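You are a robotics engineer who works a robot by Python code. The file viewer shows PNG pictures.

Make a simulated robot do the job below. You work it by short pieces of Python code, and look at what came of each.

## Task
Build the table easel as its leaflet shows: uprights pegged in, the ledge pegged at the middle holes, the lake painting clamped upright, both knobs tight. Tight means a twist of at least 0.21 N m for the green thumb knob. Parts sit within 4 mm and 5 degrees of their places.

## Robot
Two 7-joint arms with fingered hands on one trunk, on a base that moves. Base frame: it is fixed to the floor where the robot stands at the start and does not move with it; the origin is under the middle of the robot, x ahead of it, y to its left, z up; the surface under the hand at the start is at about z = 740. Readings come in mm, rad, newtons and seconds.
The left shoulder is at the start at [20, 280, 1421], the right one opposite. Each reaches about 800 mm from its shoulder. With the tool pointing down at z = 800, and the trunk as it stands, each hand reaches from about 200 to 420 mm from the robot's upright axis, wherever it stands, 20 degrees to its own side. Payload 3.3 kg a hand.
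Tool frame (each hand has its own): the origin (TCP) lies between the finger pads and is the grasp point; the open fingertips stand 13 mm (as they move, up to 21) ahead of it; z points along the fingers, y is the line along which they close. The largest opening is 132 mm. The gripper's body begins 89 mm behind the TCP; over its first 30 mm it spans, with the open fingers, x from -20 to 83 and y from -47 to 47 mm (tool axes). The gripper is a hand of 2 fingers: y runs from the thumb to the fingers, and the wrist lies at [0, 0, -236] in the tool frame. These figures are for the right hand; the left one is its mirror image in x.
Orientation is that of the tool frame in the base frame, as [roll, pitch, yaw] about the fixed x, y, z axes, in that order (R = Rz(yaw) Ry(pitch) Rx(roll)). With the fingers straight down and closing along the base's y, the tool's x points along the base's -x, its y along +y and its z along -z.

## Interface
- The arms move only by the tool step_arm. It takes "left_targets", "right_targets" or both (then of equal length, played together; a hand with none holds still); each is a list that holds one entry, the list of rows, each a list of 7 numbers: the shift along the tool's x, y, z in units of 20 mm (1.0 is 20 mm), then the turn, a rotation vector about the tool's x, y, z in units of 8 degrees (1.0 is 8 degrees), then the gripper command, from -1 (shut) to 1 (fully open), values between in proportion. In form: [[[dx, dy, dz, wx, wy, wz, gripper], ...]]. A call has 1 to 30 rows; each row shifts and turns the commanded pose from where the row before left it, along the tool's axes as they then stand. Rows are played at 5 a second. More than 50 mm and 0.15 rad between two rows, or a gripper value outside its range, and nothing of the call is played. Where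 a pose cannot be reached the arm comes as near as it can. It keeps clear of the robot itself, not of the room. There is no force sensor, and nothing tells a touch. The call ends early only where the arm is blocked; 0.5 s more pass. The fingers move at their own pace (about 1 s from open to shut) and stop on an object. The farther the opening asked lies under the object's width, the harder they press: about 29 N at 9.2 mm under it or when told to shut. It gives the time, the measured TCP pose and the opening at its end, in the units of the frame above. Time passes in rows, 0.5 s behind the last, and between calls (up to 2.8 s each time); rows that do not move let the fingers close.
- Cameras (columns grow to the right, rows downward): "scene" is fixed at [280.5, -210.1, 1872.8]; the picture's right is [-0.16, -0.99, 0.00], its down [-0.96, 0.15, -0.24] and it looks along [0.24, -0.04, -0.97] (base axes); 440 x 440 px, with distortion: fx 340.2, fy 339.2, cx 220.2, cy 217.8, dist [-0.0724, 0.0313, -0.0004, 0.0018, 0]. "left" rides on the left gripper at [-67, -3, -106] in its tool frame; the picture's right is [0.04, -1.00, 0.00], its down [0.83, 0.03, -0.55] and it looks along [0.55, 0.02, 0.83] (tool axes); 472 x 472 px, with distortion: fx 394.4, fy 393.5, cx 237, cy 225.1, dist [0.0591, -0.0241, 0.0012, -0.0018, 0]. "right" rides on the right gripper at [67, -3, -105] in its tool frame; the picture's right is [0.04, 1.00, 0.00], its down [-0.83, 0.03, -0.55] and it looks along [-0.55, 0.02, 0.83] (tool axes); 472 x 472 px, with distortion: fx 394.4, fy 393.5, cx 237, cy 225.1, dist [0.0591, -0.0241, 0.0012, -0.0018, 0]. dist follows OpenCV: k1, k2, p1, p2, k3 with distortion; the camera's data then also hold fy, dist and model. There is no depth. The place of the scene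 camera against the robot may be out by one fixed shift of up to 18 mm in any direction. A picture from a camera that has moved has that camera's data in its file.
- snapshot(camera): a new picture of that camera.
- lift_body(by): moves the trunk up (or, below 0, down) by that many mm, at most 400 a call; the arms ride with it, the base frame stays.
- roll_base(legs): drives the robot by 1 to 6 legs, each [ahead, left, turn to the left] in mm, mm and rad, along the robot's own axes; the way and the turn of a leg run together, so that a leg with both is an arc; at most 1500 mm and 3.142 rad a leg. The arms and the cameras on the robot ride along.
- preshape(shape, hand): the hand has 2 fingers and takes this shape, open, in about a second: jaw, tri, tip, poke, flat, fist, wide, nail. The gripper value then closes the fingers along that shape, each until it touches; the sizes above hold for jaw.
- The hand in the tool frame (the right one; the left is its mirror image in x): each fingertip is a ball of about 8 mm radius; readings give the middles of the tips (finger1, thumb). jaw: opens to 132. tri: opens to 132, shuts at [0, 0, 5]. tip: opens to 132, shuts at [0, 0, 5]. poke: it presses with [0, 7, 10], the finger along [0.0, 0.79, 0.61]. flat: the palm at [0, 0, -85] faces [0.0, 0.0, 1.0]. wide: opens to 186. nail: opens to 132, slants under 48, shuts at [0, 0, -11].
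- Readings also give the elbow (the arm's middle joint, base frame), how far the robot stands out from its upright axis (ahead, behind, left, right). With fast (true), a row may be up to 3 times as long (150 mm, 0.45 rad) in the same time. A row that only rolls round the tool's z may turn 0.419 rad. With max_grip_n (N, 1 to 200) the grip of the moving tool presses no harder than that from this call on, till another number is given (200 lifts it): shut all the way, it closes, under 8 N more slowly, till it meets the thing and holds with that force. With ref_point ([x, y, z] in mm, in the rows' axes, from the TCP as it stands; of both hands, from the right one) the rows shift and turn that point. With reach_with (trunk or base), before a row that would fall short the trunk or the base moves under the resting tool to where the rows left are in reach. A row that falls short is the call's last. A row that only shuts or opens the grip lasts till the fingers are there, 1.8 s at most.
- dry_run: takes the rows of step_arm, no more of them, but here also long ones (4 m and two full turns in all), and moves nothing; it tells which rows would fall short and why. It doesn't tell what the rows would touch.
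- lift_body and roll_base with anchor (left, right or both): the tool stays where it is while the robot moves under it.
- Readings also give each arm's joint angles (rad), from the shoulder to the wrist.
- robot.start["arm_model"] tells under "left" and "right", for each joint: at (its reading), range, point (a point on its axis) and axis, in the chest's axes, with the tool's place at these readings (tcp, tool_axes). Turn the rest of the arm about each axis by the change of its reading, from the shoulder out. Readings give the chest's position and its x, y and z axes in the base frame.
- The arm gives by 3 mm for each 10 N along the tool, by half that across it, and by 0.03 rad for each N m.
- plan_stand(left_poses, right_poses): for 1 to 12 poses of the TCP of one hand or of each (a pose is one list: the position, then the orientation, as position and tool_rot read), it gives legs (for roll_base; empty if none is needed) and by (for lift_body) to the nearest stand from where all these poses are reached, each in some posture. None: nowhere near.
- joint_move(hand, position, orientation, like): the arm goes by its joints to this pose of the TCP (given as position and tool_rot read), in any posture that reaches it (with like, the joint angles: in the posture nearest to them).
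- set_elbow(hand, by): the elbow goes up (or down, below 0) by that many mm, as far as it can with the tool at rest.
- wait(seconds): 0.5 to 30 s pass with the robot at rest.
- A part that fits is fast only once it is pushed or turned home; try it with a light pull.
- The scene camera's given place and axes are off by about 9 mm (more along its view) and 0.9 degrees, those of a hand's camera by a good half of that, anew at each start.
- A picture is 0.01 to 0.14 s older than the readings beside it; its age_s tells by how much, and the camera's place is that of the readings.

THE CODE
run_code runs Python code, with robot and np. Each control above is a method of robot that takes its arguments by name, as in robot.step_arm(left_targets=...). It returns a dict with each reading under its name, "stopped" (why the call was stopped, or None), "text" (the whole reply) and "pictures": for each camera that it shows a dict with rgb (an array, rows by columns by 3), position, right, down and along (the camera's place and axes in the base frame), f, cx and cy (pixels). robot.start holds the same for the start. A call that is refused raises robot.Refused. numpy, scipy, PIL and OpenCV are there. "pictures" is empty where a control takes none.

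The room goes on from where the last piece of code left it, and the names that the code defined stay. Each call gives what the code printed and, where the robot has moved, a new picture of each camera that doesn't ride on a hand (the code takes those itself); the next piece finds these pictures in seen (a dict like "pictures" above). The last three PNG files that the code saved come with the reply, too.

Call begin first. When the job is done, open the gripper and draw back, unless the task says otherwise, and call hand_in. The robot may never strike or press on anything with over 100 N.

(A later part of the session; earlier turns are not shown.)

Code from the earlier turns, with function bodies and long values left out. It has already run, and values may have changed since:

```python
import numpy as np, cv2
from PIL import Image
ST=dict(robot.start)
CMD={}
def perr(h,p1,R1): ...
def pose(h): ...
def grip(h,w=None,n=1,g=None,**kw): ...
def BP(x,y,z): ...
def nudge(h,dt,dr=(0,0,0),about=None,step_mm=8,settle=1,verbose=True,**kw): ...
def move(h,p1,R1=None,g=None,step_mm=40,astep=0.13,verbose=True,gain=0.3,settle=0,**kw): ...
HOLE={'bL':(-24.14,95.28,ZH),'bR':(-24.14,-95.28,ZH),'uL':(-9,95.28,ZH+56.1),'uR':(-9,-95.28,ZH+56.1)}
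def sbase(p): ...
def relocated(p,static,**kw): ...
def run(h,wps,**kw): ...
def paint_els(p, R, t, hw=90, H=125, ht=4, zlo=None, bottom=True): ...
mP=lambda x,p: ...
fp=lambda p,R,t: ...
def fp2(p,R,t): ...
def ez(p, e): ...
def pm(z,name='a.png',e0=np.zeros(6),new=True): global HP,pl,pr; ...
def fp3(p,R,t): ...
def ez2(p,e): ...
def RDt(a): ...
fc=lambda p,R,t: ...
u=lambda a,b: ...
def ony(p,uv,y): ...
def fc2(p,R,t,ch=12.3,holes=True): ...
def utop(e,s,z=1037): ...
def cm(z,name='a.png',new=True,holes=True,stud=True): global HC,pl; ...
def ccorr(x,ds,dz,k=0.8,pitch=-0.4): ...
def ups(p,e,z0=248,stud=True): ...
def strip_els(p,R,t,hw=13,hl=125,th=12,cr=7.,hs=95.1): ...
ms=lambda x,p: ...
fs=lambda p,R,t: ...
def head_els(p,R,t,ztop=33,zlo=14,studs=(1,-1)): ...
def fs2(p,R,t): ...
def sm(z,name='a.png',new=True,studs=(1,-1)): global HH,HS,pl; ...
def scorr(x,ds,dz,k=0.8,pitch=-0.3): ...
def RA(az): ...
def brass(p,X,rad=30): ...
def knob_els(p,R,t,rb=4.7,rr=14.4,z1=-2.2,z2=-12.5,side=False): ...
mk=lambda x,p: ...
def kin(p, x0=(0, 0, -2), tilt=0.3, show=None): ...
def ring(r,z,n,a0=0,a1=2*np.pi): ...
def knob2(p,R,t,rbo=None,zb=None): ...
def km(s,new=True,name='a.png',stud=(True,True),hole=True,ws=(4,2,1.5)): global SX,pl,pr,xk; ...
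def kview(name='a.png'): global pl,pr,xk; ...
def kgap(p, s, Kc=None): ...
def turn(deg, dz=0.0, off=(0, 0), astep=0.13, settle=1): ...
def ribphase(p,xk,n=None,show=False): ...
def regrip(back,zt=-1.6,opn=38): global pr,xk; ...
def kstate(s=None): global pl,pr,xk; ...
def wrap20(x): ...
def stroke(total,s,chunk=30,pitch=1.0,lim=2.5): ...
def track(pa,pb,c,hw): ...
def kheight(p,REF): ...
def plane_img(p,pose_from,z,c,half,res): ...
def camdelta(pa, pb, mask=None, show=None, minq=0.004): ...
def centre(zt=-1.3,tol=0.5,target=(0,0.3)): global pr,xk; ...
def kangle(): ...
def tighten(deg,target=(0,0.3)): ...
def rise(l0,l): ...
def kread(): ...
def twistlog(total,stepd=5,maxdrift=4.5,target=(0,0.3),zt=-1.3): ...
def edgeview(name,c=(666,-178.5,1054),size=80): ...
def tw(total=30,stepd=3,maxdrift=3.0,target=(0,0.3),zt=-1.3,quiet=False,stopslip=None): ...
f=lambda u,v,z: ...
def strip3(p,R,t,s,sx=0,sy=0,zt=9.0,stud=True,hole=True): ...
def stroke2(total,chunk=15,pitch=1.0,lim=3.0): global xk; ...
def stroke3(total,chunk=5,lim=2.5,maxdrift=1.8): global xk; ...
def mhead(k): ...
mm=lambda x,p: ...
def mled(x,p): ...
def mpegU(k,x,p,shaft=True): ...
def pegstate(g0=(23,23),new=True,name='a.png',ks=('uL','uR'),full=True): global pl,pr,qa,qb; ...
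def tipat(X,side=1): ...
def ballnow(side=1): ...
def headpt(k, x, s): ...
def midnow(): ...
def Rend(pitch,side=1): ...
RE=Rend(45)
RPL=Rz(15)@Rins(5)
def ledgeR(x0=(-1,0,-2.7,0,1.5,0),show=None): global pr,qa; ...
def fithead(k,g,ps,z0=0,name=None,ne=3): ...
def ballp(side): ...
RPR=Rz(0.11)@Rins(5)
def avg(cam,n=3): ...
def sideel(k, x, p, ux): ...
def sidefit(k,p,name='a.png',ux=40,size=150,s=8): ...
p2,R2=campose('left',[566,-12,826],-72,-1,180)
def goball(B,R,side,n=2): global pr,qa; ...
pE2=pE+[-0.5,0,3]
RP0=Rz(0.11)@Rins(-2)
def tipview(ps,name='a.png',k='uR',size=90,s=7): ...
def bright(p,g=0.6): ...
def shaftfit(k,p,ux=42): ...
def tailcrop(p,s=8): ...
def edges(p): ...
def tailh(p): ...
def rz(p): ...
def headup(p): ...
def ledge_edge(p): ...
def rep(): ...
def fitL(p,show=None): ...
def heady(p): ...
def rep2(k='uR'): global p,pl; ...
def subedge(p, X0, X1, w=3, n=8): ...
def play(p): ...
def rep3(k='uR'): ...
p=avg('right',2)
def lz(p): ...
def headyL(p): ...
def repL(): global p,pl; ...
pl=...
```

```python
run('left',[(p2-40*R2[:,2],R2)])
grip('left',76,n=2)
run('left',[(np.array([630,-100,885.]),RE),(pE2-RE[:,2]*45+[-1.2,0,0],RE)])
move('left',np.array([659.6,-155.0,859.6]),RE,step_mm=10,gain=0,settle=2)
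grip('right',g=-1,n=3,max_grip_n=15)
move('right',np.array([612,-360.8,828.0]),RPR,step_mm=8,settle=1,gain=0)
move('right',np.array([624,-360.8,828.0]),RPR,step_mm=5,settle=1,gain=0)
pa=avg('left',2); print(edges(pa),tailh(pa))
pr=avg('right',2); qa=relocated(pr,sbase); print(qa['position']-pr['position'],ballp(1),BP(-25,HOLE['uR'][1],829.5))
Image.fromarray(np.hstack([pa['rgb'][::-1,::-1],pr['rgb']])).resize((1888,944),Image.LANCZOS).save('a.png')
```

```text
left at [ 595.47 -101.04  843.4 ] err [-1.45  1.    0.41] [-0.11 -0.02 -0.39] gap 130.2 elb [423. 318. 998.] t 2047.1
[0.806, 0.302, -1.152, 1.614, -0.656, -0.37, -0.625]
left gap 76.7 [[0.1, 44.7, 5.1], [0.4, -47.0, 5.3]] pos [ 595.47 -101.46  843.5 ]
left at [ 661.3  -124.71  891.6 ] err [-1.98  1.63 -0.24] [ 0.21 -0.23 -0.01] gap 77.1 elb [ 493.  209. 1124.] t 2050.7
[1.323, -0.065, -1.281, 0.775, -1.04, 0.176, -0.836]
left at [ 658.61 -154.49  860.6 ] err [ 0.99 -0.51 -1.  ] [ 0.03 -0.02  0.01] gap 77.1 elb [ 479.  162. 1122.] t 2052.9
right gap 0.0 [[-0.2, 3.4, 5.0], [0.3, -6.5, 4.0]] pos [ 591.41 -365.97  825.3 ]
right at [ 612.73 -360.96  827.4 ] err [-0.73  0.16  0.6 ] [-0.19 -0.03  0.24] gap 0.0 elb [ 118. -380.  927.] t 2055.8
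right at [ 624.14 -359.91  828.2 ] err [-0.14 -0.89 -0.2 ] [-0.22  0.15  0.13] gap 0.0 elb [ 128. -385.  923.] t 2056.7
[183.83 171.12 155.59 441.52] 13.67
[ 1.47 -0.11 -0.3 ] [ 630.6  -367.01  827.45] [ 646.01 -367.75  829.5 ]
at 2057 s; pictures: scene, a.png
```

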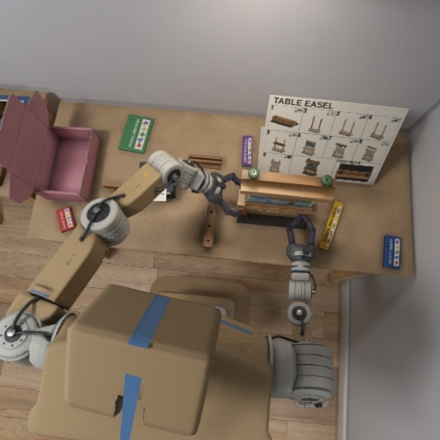

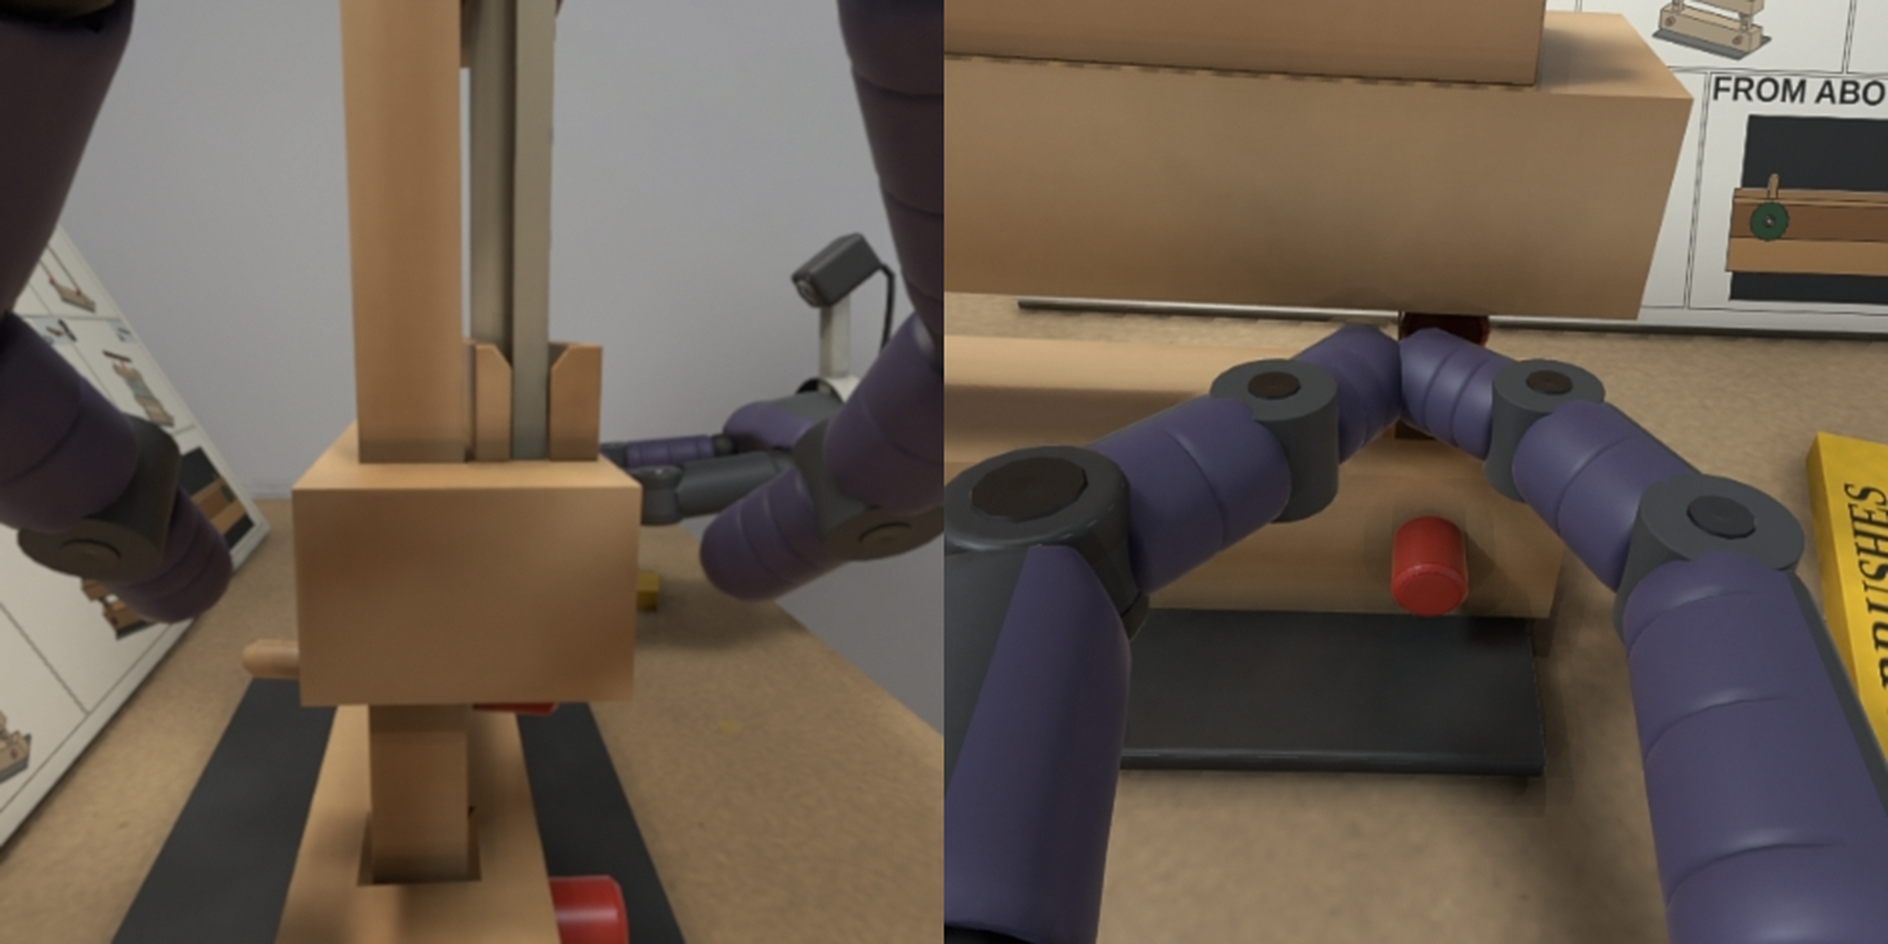

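```python
grip('left',58,n=1); grip('left',g=-1,n=3,max_grip_n=18)
for i in range(8):
    nudge('left',[-0.15,0,0.6],verbose=False); pp=avg('left',2); print(perr('left',*CMD['left'])[0],edges(pp),tailh(pp))
    if tailh(pp)<6.0: break
nudge('right',[2,-1.3,0.3],verbose=False)
for d in ([1.5,0,0],[1.5,0,0],[1.2,0,0.2],[1.0,0,0.4],[0.8,0,0.3]):
    nudge('right',d,step_mm=3,verbose=False); pp=avg('left',2); print(pose('right')[0],perr('right',*CMD['right'])[0],edges(pp),tailh(pp))
pr=avg('right',2); Image.fromarray(pr['rgb']).resize((944,944),Image.LANCZOS).save('b.png')
for d in ([-1.2,0,0.2],[-1.2,0,0],[-1.2,0,-0.2],[-1.5,0,-0.6],[-3,0,-1],[-18,0,-0.5]):
    nudge('right',d,step_mm=6,verbose=False)
run('right',[(np.array([595,-360,828.]),RPR),(np.array([595,-280,828.]),RPL),(np.array([610,-189.7,827.6]),RPL)])
move('right',np.array([624,-186.5,828.0]),RPL,step_mm=8,settle=1,gain=0)
pr=avg('right',2); qa=relocated(pr,sbase); print(qa['position']-pr['position'],ballp(-1),BP(-25,HOLE['uL'][1],829.5),ST['right_fingertips'])
Image.fromarray(pr['rgb']).resize((944,944),Image.LANCZOS).save('c.png')
pp=avg('left',2); print(edges(pp),tailh(pp)); Image.fromarray(tailcrop(pp)).save('a.png')
```

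```text
left gap 57.4 [[0.0, 37.5, 5.1], [-0.2, -37.6, 5.0]] pos [ 658.74 -154.56  860.7 ]
left gap 45.3 [[0.0, 29.9, 4.5], [-0.2, -30.8, 4.0]] pos [ 659.1  -154.77  860.4 ]
[ 0.69 -0.35 -0.8 ] [184.42 173.33 157.2  442.02] 12.74
[ 0.95 -0.34  1.7 ] [184.44 172.62 156.72 442.78] 8.25
[ 0.1  -1.98  0.2 ] [184.44 173.36 158.99 444.78] 7.25
[-0.45  0.71 -0.2 ] [183.97 173.   158.02 446.28] 6.96
[-0.6   0.71  0.4 ] [183.76 173.55 156.87 446.41] 6.99
[-0.73  0.61  1.  ] [183.76 168.67 155.92 446.36] 6.99
[-0.25 -0.98  0.9 ] [183.09 169.27 156.73 447.87] 6.62
[-0.23 -0.83  1.3 ] [182.64 171.5  156.77 448.7 ] 6.48
[ 628.31 -361.6   826.6 ] [-0.81 -0.5   1.7 ] [182.59 172.   155.4  448.76] 6.48
[ 627.59 -361.58  826.1 ] [ 1.41 -0.52  2.2 ] [182.53 168.59 155.08 448.83] 6.41
[ 627.95 -361.38  826.1 ] [ 2.25 -0.72  2.4 ] [182.38 171.79 155.88 448.92] 6.42
[ 629.45 -361.19  826.6 ] [ 1.75 -0.91  2.3 ] [182.   171.   155.18 449.2 ] 6.37
[ 628.49 -362.27  826.4 ] [3.51 0.17 2.8 ] [181.74 168.85 154.92 449.36] 5.98
right at [ 611.32 -189.22  828.9 ] err [-1.32 -0.48 -1.3 ] [ 0.14 -0.17 -0.06] gap 0.0 elb [ 132. -337.  915.] t 2075.2
[-0.346, 0.148, -0.351, 1.836, 0.12, 0.047, 1.588]
right at [ 624.35 -188.05  827.3 ] err [-0.35  1.55  0.7 ] [-0.06  0.31 -0.05] gap 0.0 elb [ 148. -338.  910.] t 2076.3
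[1.22 0.82 0.96] [ 628.57 -179.18  827.85] [ 645.63 -177.19  829.5 ] [[-0.2, 3.4, 5.0], [-0.4, -7.1, 4.3]]
[181.71 169.94 155.06 449.87] 6.2
at 2076 s; pictures: scene, b.png, c.png, a.png
```

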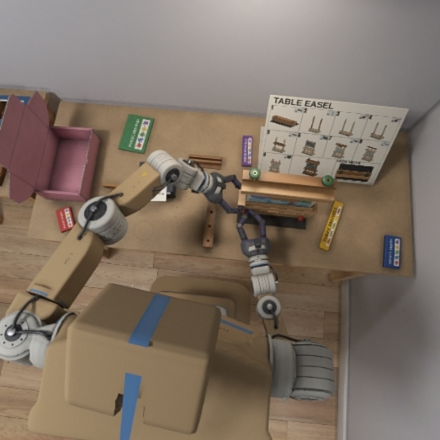

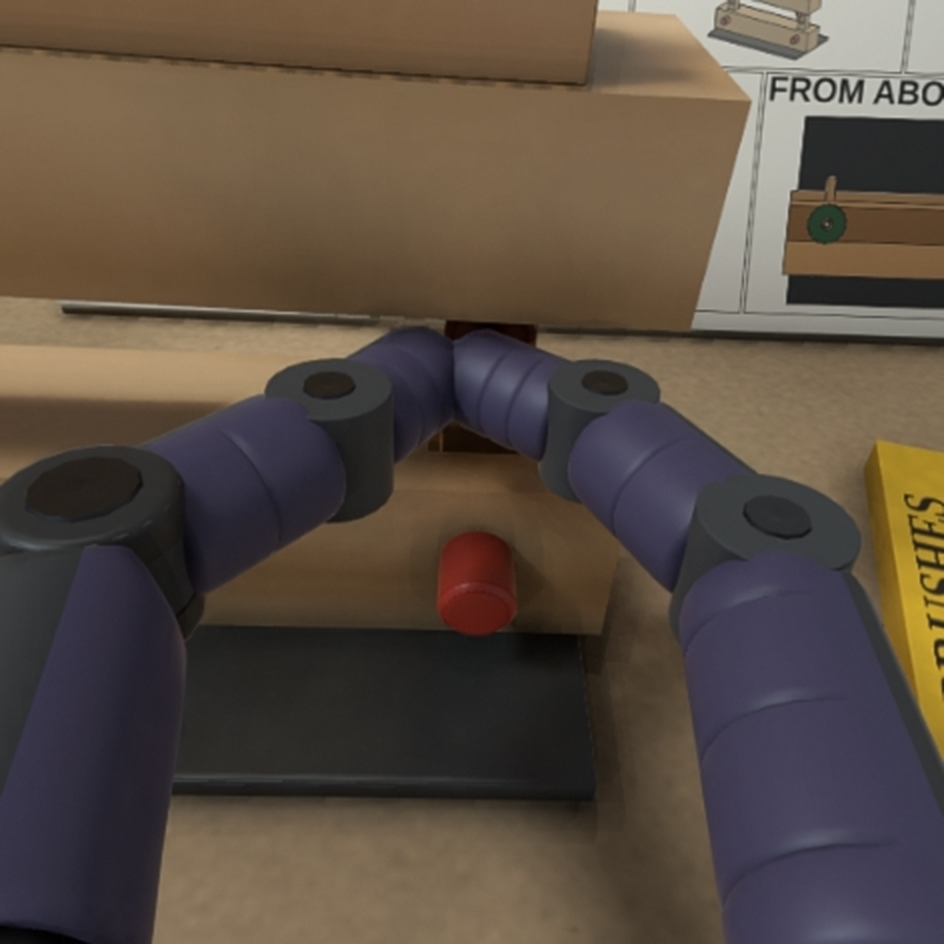

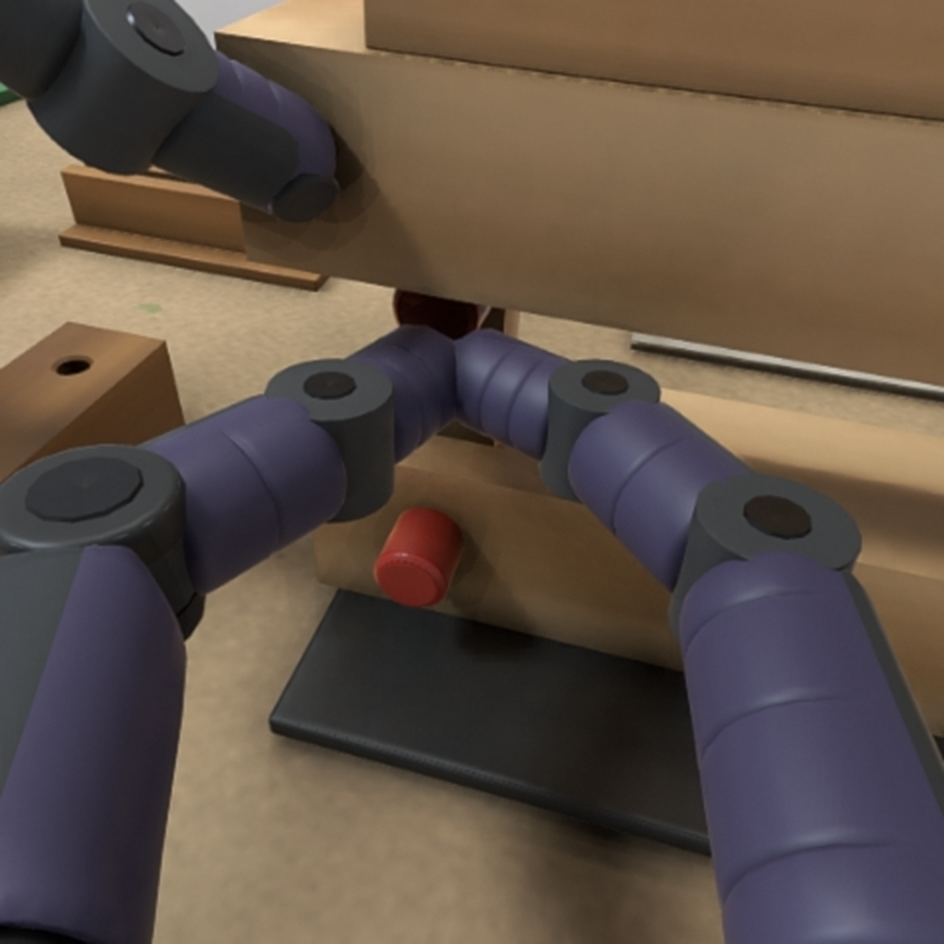

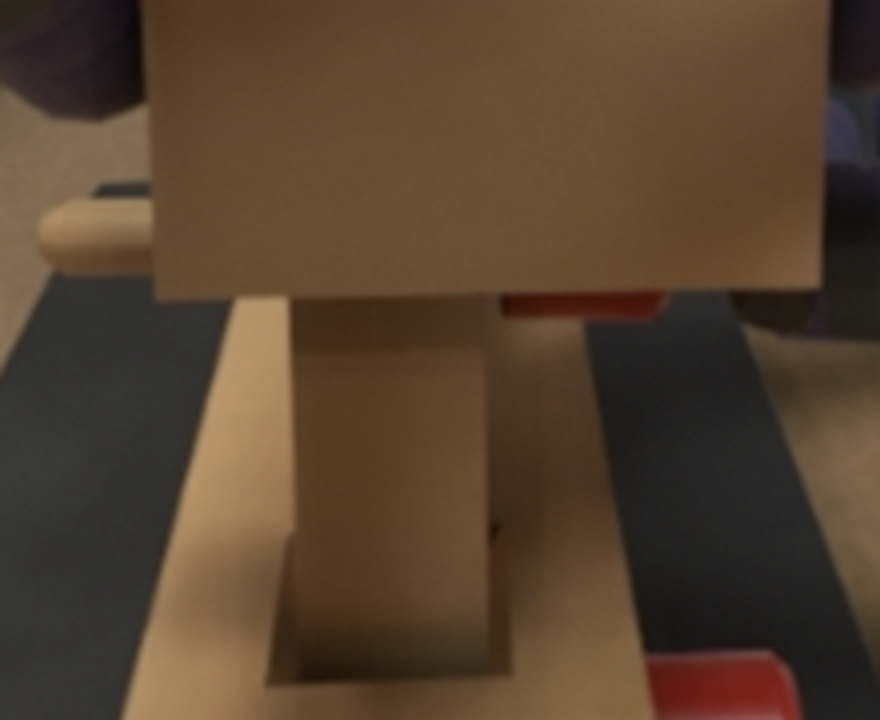

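```python
for i in range(8):
    nudge('left',[0,0,-0.5],verbose=False); pp=avg('left',2); print(perr('left',*CMD['left'])[0],edges(pp),tailh(pp))
    if edges(pp)[3]<446.6: break
ims=[tailcrop(pp)]
nudge('right',[4.5,-0.2,0.7])
for i in range(7):
    nudge('right',[0.8,0,0],verbose=False); p=avg('left',2); ims.append(tailcrop(p)); e=perr('right',*CMD['right'])[0]; print(pose('right')[0],e,edges(p),tailh(p))
    if e[0]>1.8 or CMD['right'][0][0]>633: break
ims=[ims[0]]+ims[-5:]
while len(ims)<6: ims.append(ims[-1]*0)
Image.fromarray(np.vstack([np.hstack([i[100:420] for i in ims[k:k+2]]) for k in (0,2,4)])).save('a.png')
```

```text
[-0.13  0.34  0.1 ] [181.71 169.92 153.86 449.88] 6.22
[-0.35  0.38 -0.3 ] [182.06    nan 157.16 449.83] 6.2
[0.82 0.28 1.  ] [182.71    nan 155.97 447.99] 6.25
[ 0.15 -0.32 -0.5 ] [183.23 171.38 156.82 445.28] 6.55
right at [ 629.25 -186.24  829.  ] err [-0.75 -0.46 -0.3 ] [-0.06  0.31 -0.05] gap 0.0 elb [ 150. -335.  909.] t 2078.8
[ 629.58 -187.5   828.9 ] [-0.28  0.8  -0.2 ] [183.27 171.   155.54 445.44] 6.41
[ 630.68 -186.17  828.  ] [-0.58 -0.53  0.7 ] [183.28 169.4  155.92 445.48] 7.15
[ 631.85 -186.69  828.3 ] [-0.95 -0.01  0.4 ] [183.92 173.46 157.64 445.83] 5.08
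[ 631.73 -186.62  828.4 ] [-0.03 -0.08  0.3 ] [183.57    nan 156.66 445.79] 4.3
[ 632.24 -186.59  828.4 ] [ 0.26 -0.11  0.3 ] [183.48 169.94 156.33 445.77] 3.77
[ 632.29 -186.78  828.5 ] [1.01 0.08 0.2 ] [183.04 173.   154.88 445.85] 3.58
at 2082 s; pictures: scene, a.png
```

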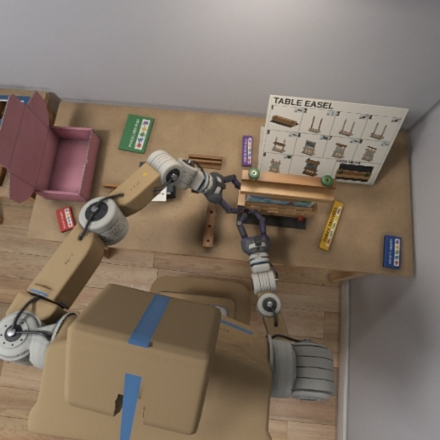

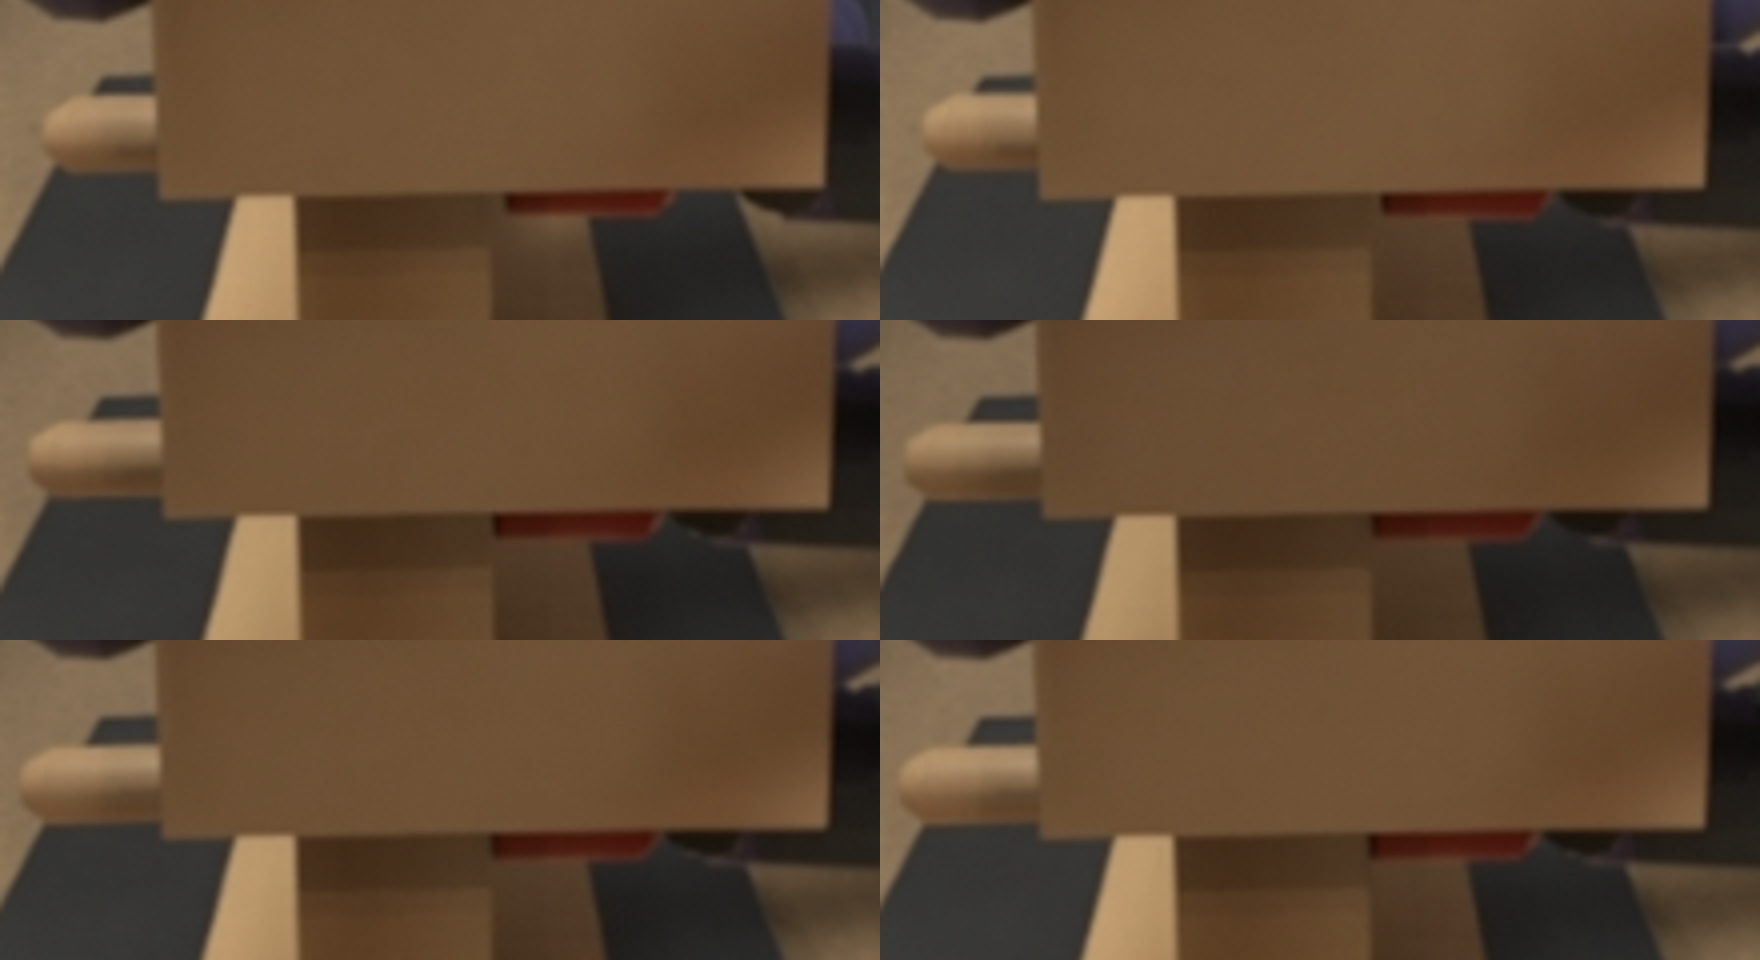

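```python
nudge('right',[-0.6,0,0],verbose=False)
for i in range(6):
    nudge('left',[-0.1,0,-0.4],verbose=False); pp=avg('left',2); e=edges(pp); print(perr('left',*CMD['left'])[0],e,tailh(pp))
    if e[3]<443.4: break
ims=[tailcrop(pp)]
for d in ([-1.2,0,0],[-1.5,0,0],[-3,0,-0.5],[-18,0,-1]):
    nudge('right',d,step_mm=6,verbose=False); pp=avg('left',2); print(perr('left',*CMD['left'])[0],edges(pp),tailh(pp))
ims.append(tailcrop(pp)); Image.fromarray(np.hstack(ims)).save('a.png')
```

```text
[ 0.17 -0.39 -0.9 ] [183.03 171.5  155.33 445.29] 3.67
[ 0.07 -0.39 -1.3 ] [183.01 171.79 156.88 445.3 ] 3.67
[-0.03 -0.39 -1.3 ] [183.13 171.95 156.7  444.39] 3.81
[-0.1  -0.48 -1.6 ] [183.19 169.3  156.21 444.32] 3.86
[-0.84 -0.44 -1.3 ] [183.35 172.58 158.88 443.99] 4.03
[-0.84 -0.42 -1.7 ] [183.26 171.5  156.3  443.96] 4.05
[-0.86 -0.32 -1.6 ] [183.3  172.56 156.82 443.92] 4.1
[-0.86 -0.32 -1.6 ] [183.31 168.69 157.5  443.93] 4.39
[-0.84 -0.42 -1.6 ] [183.26 170.07 156.78 443.87] 4.44
[-0.84 -0.42 -1.6 ] [183.28 171.   155.39 443.79] 4.52
at 2089 s; pictures: scene, a.png
```

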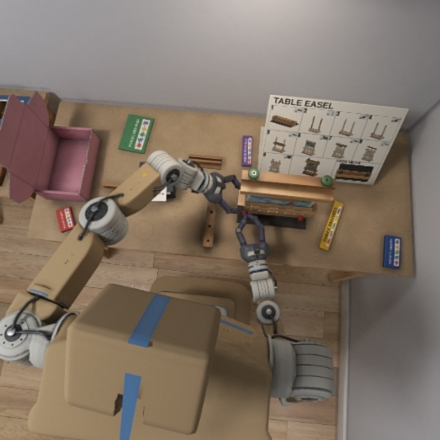

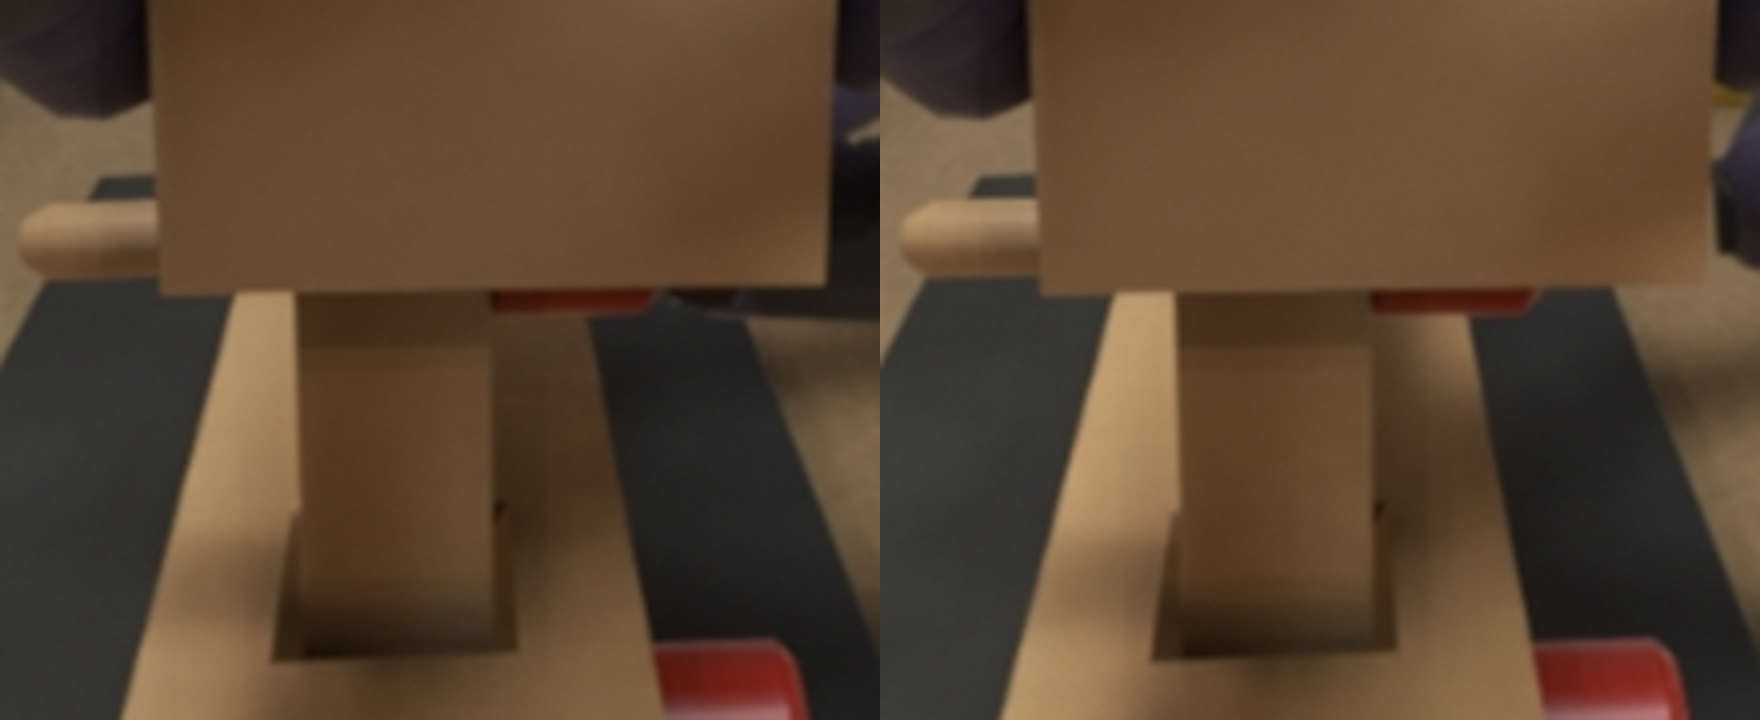

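```python
for i in range(8):
    nudge('left',[0,0.05,-0.3],verbose=False); pp=avg('left',2); e=edges(pp); print(perr('left',*CMD['left'])[0],e,tailh(pp))
    if e[3]<442.7 or tailh(pp)>6.3: break
Image.fromarray(tailcrop(pp)).save('a.png')
```

```text
[-0.84 -0.37 -1.8 ] [183.33 190.   157.85 443.63] 4.55
[-0.16 -0.55 -1.8 ] [183.35 172.15 156.91 442.14] 6.93
at 2090 s; pictures: scene, a.png
```

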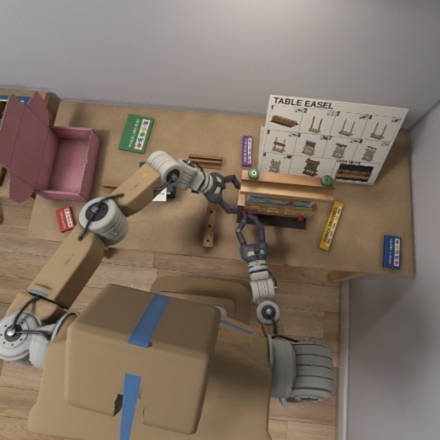

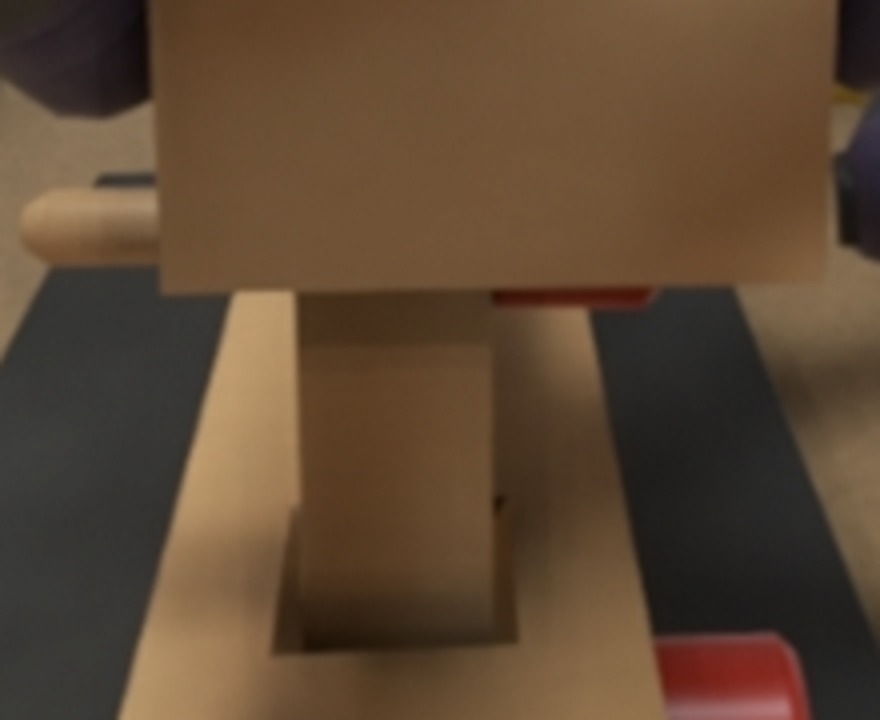

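```python
grip('left',g=-1,n=2,max_grip_n=8); pp=avg('left',2); print(edges(pp),tailh(pp))
grip('left',g=-1,n=2,max_grip_n=3); pp=avg('left',2); print(edges(pp),tailh(pp))
grip('left',76,n=3); pp=avg('left',2); print(edges(pp),tailh(pp))
run('right',[(np.array([595,-200,828.]),RPL),(np.array([585,-361,828.]),RPR)])
run('left',[(pE2-RE[:,2]*45+[-1.2,0,0],RE),(np.array([630,-100,885.]),RE),(p2-40*R2[:,2],R2)])
grip('left',g=1,n=2)
run('left',[(p2+[6,20,0],R2)],step_mm=15)
for i in range(2):
    pl=avg('left',4); fitL(pl,'a.png'); shaftfit('uL',pl); sidefit('uR',pl,'b.png',ux=42); print(play(pl))
    if i<1: robot.wait(seconds=20)
```

```text
left gap 44.8 [[-0.4, 30.0, 5.7], [-0.5, -32.5, 5.6]] pos [ 657.74 -154.3   861.3 ]
[182.48 171.62 157.05 442.19] 7.94
left gap 46.3 [[-0.4, 30.0, 5.7], [-0.5, -32.9, 4.5]] pos [ 657.37 -154.09  861.1 ]
[181.31 169.36 156.23 441.31] 8.88
left gap 76.3 [[0.1, 45.3, 4.9], [-0.5, -46.5, 4.6]] pos [ 657.31 -155.04  859.3 ]
[179.96    nan 159.95 438.21] 7.93
right at [ 585.19 -359.65  828.7 ] err [-0.19 -1.35 -0.7 ] [-0.09 -0.14 -0.28] gap 0.0 elb [  94. -386.  938.] t 2095.8
[-0.517, 0.29, -0.086, 1.899, 0.199, 0.115, 1.819]
left at [593.89 -98.98 846.  ] err [ 0.13 -1.07 -2.19] [-0.01  0.2  -0.11] gap 76.4 elb [421. 319. 996.] t 2098.9
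[0.787, 0.304, -1.124, 1.621, -0.677, -0.372, -0.642]
left gap 130.9 [[-0.4, 73.7, 5.4], [-0.1, -75.4, 3.4]] pos [593.89 -98.98 846.  ]
left at [ 611.64 -111.77  821.7 ] err [-1.45  0.39 -0.57] [-0.01  0.2   0.12] gap 130.9 elb [423. 297. 996.] t 2101.8
[0.794, 0.232, -1.15, 1.447, -0.623, -0.3, -0.731]
uL dx -0.70 lean -1.06 | gap -0.55 dz -0.59 tilt -2.27
uL upright dx -0.76 lean -1.16 | gap -1.75 dz -0.80 tilt -2.50
uR cam shift [0.58 1.16 0.07] upright dx -1.23 lean -1.16 | gap 0.36 dz -0.09 tilt -4.84 yaw -0.91
[-0.84  0.44  0.76  0.87  0.2   0.24]
uL dx -0.71 lean -1.13 | gap -0.54 dz -0.59 tilt -2.28
uL upright dx -0.79 lean -1.30 | gap -1.74 dz -0.81 tilt -2.52
uR cam shift [0.7  1.07 0.06] upright dx -1.27 lean -1.15 | gap 0.32 dz -0.14 tilt -4.59 yaw -0.99
[-0.7   0.46  0.63  0.82  0.16  0.25]
at 2122 s; pictures: scene, a.png, b.png
```

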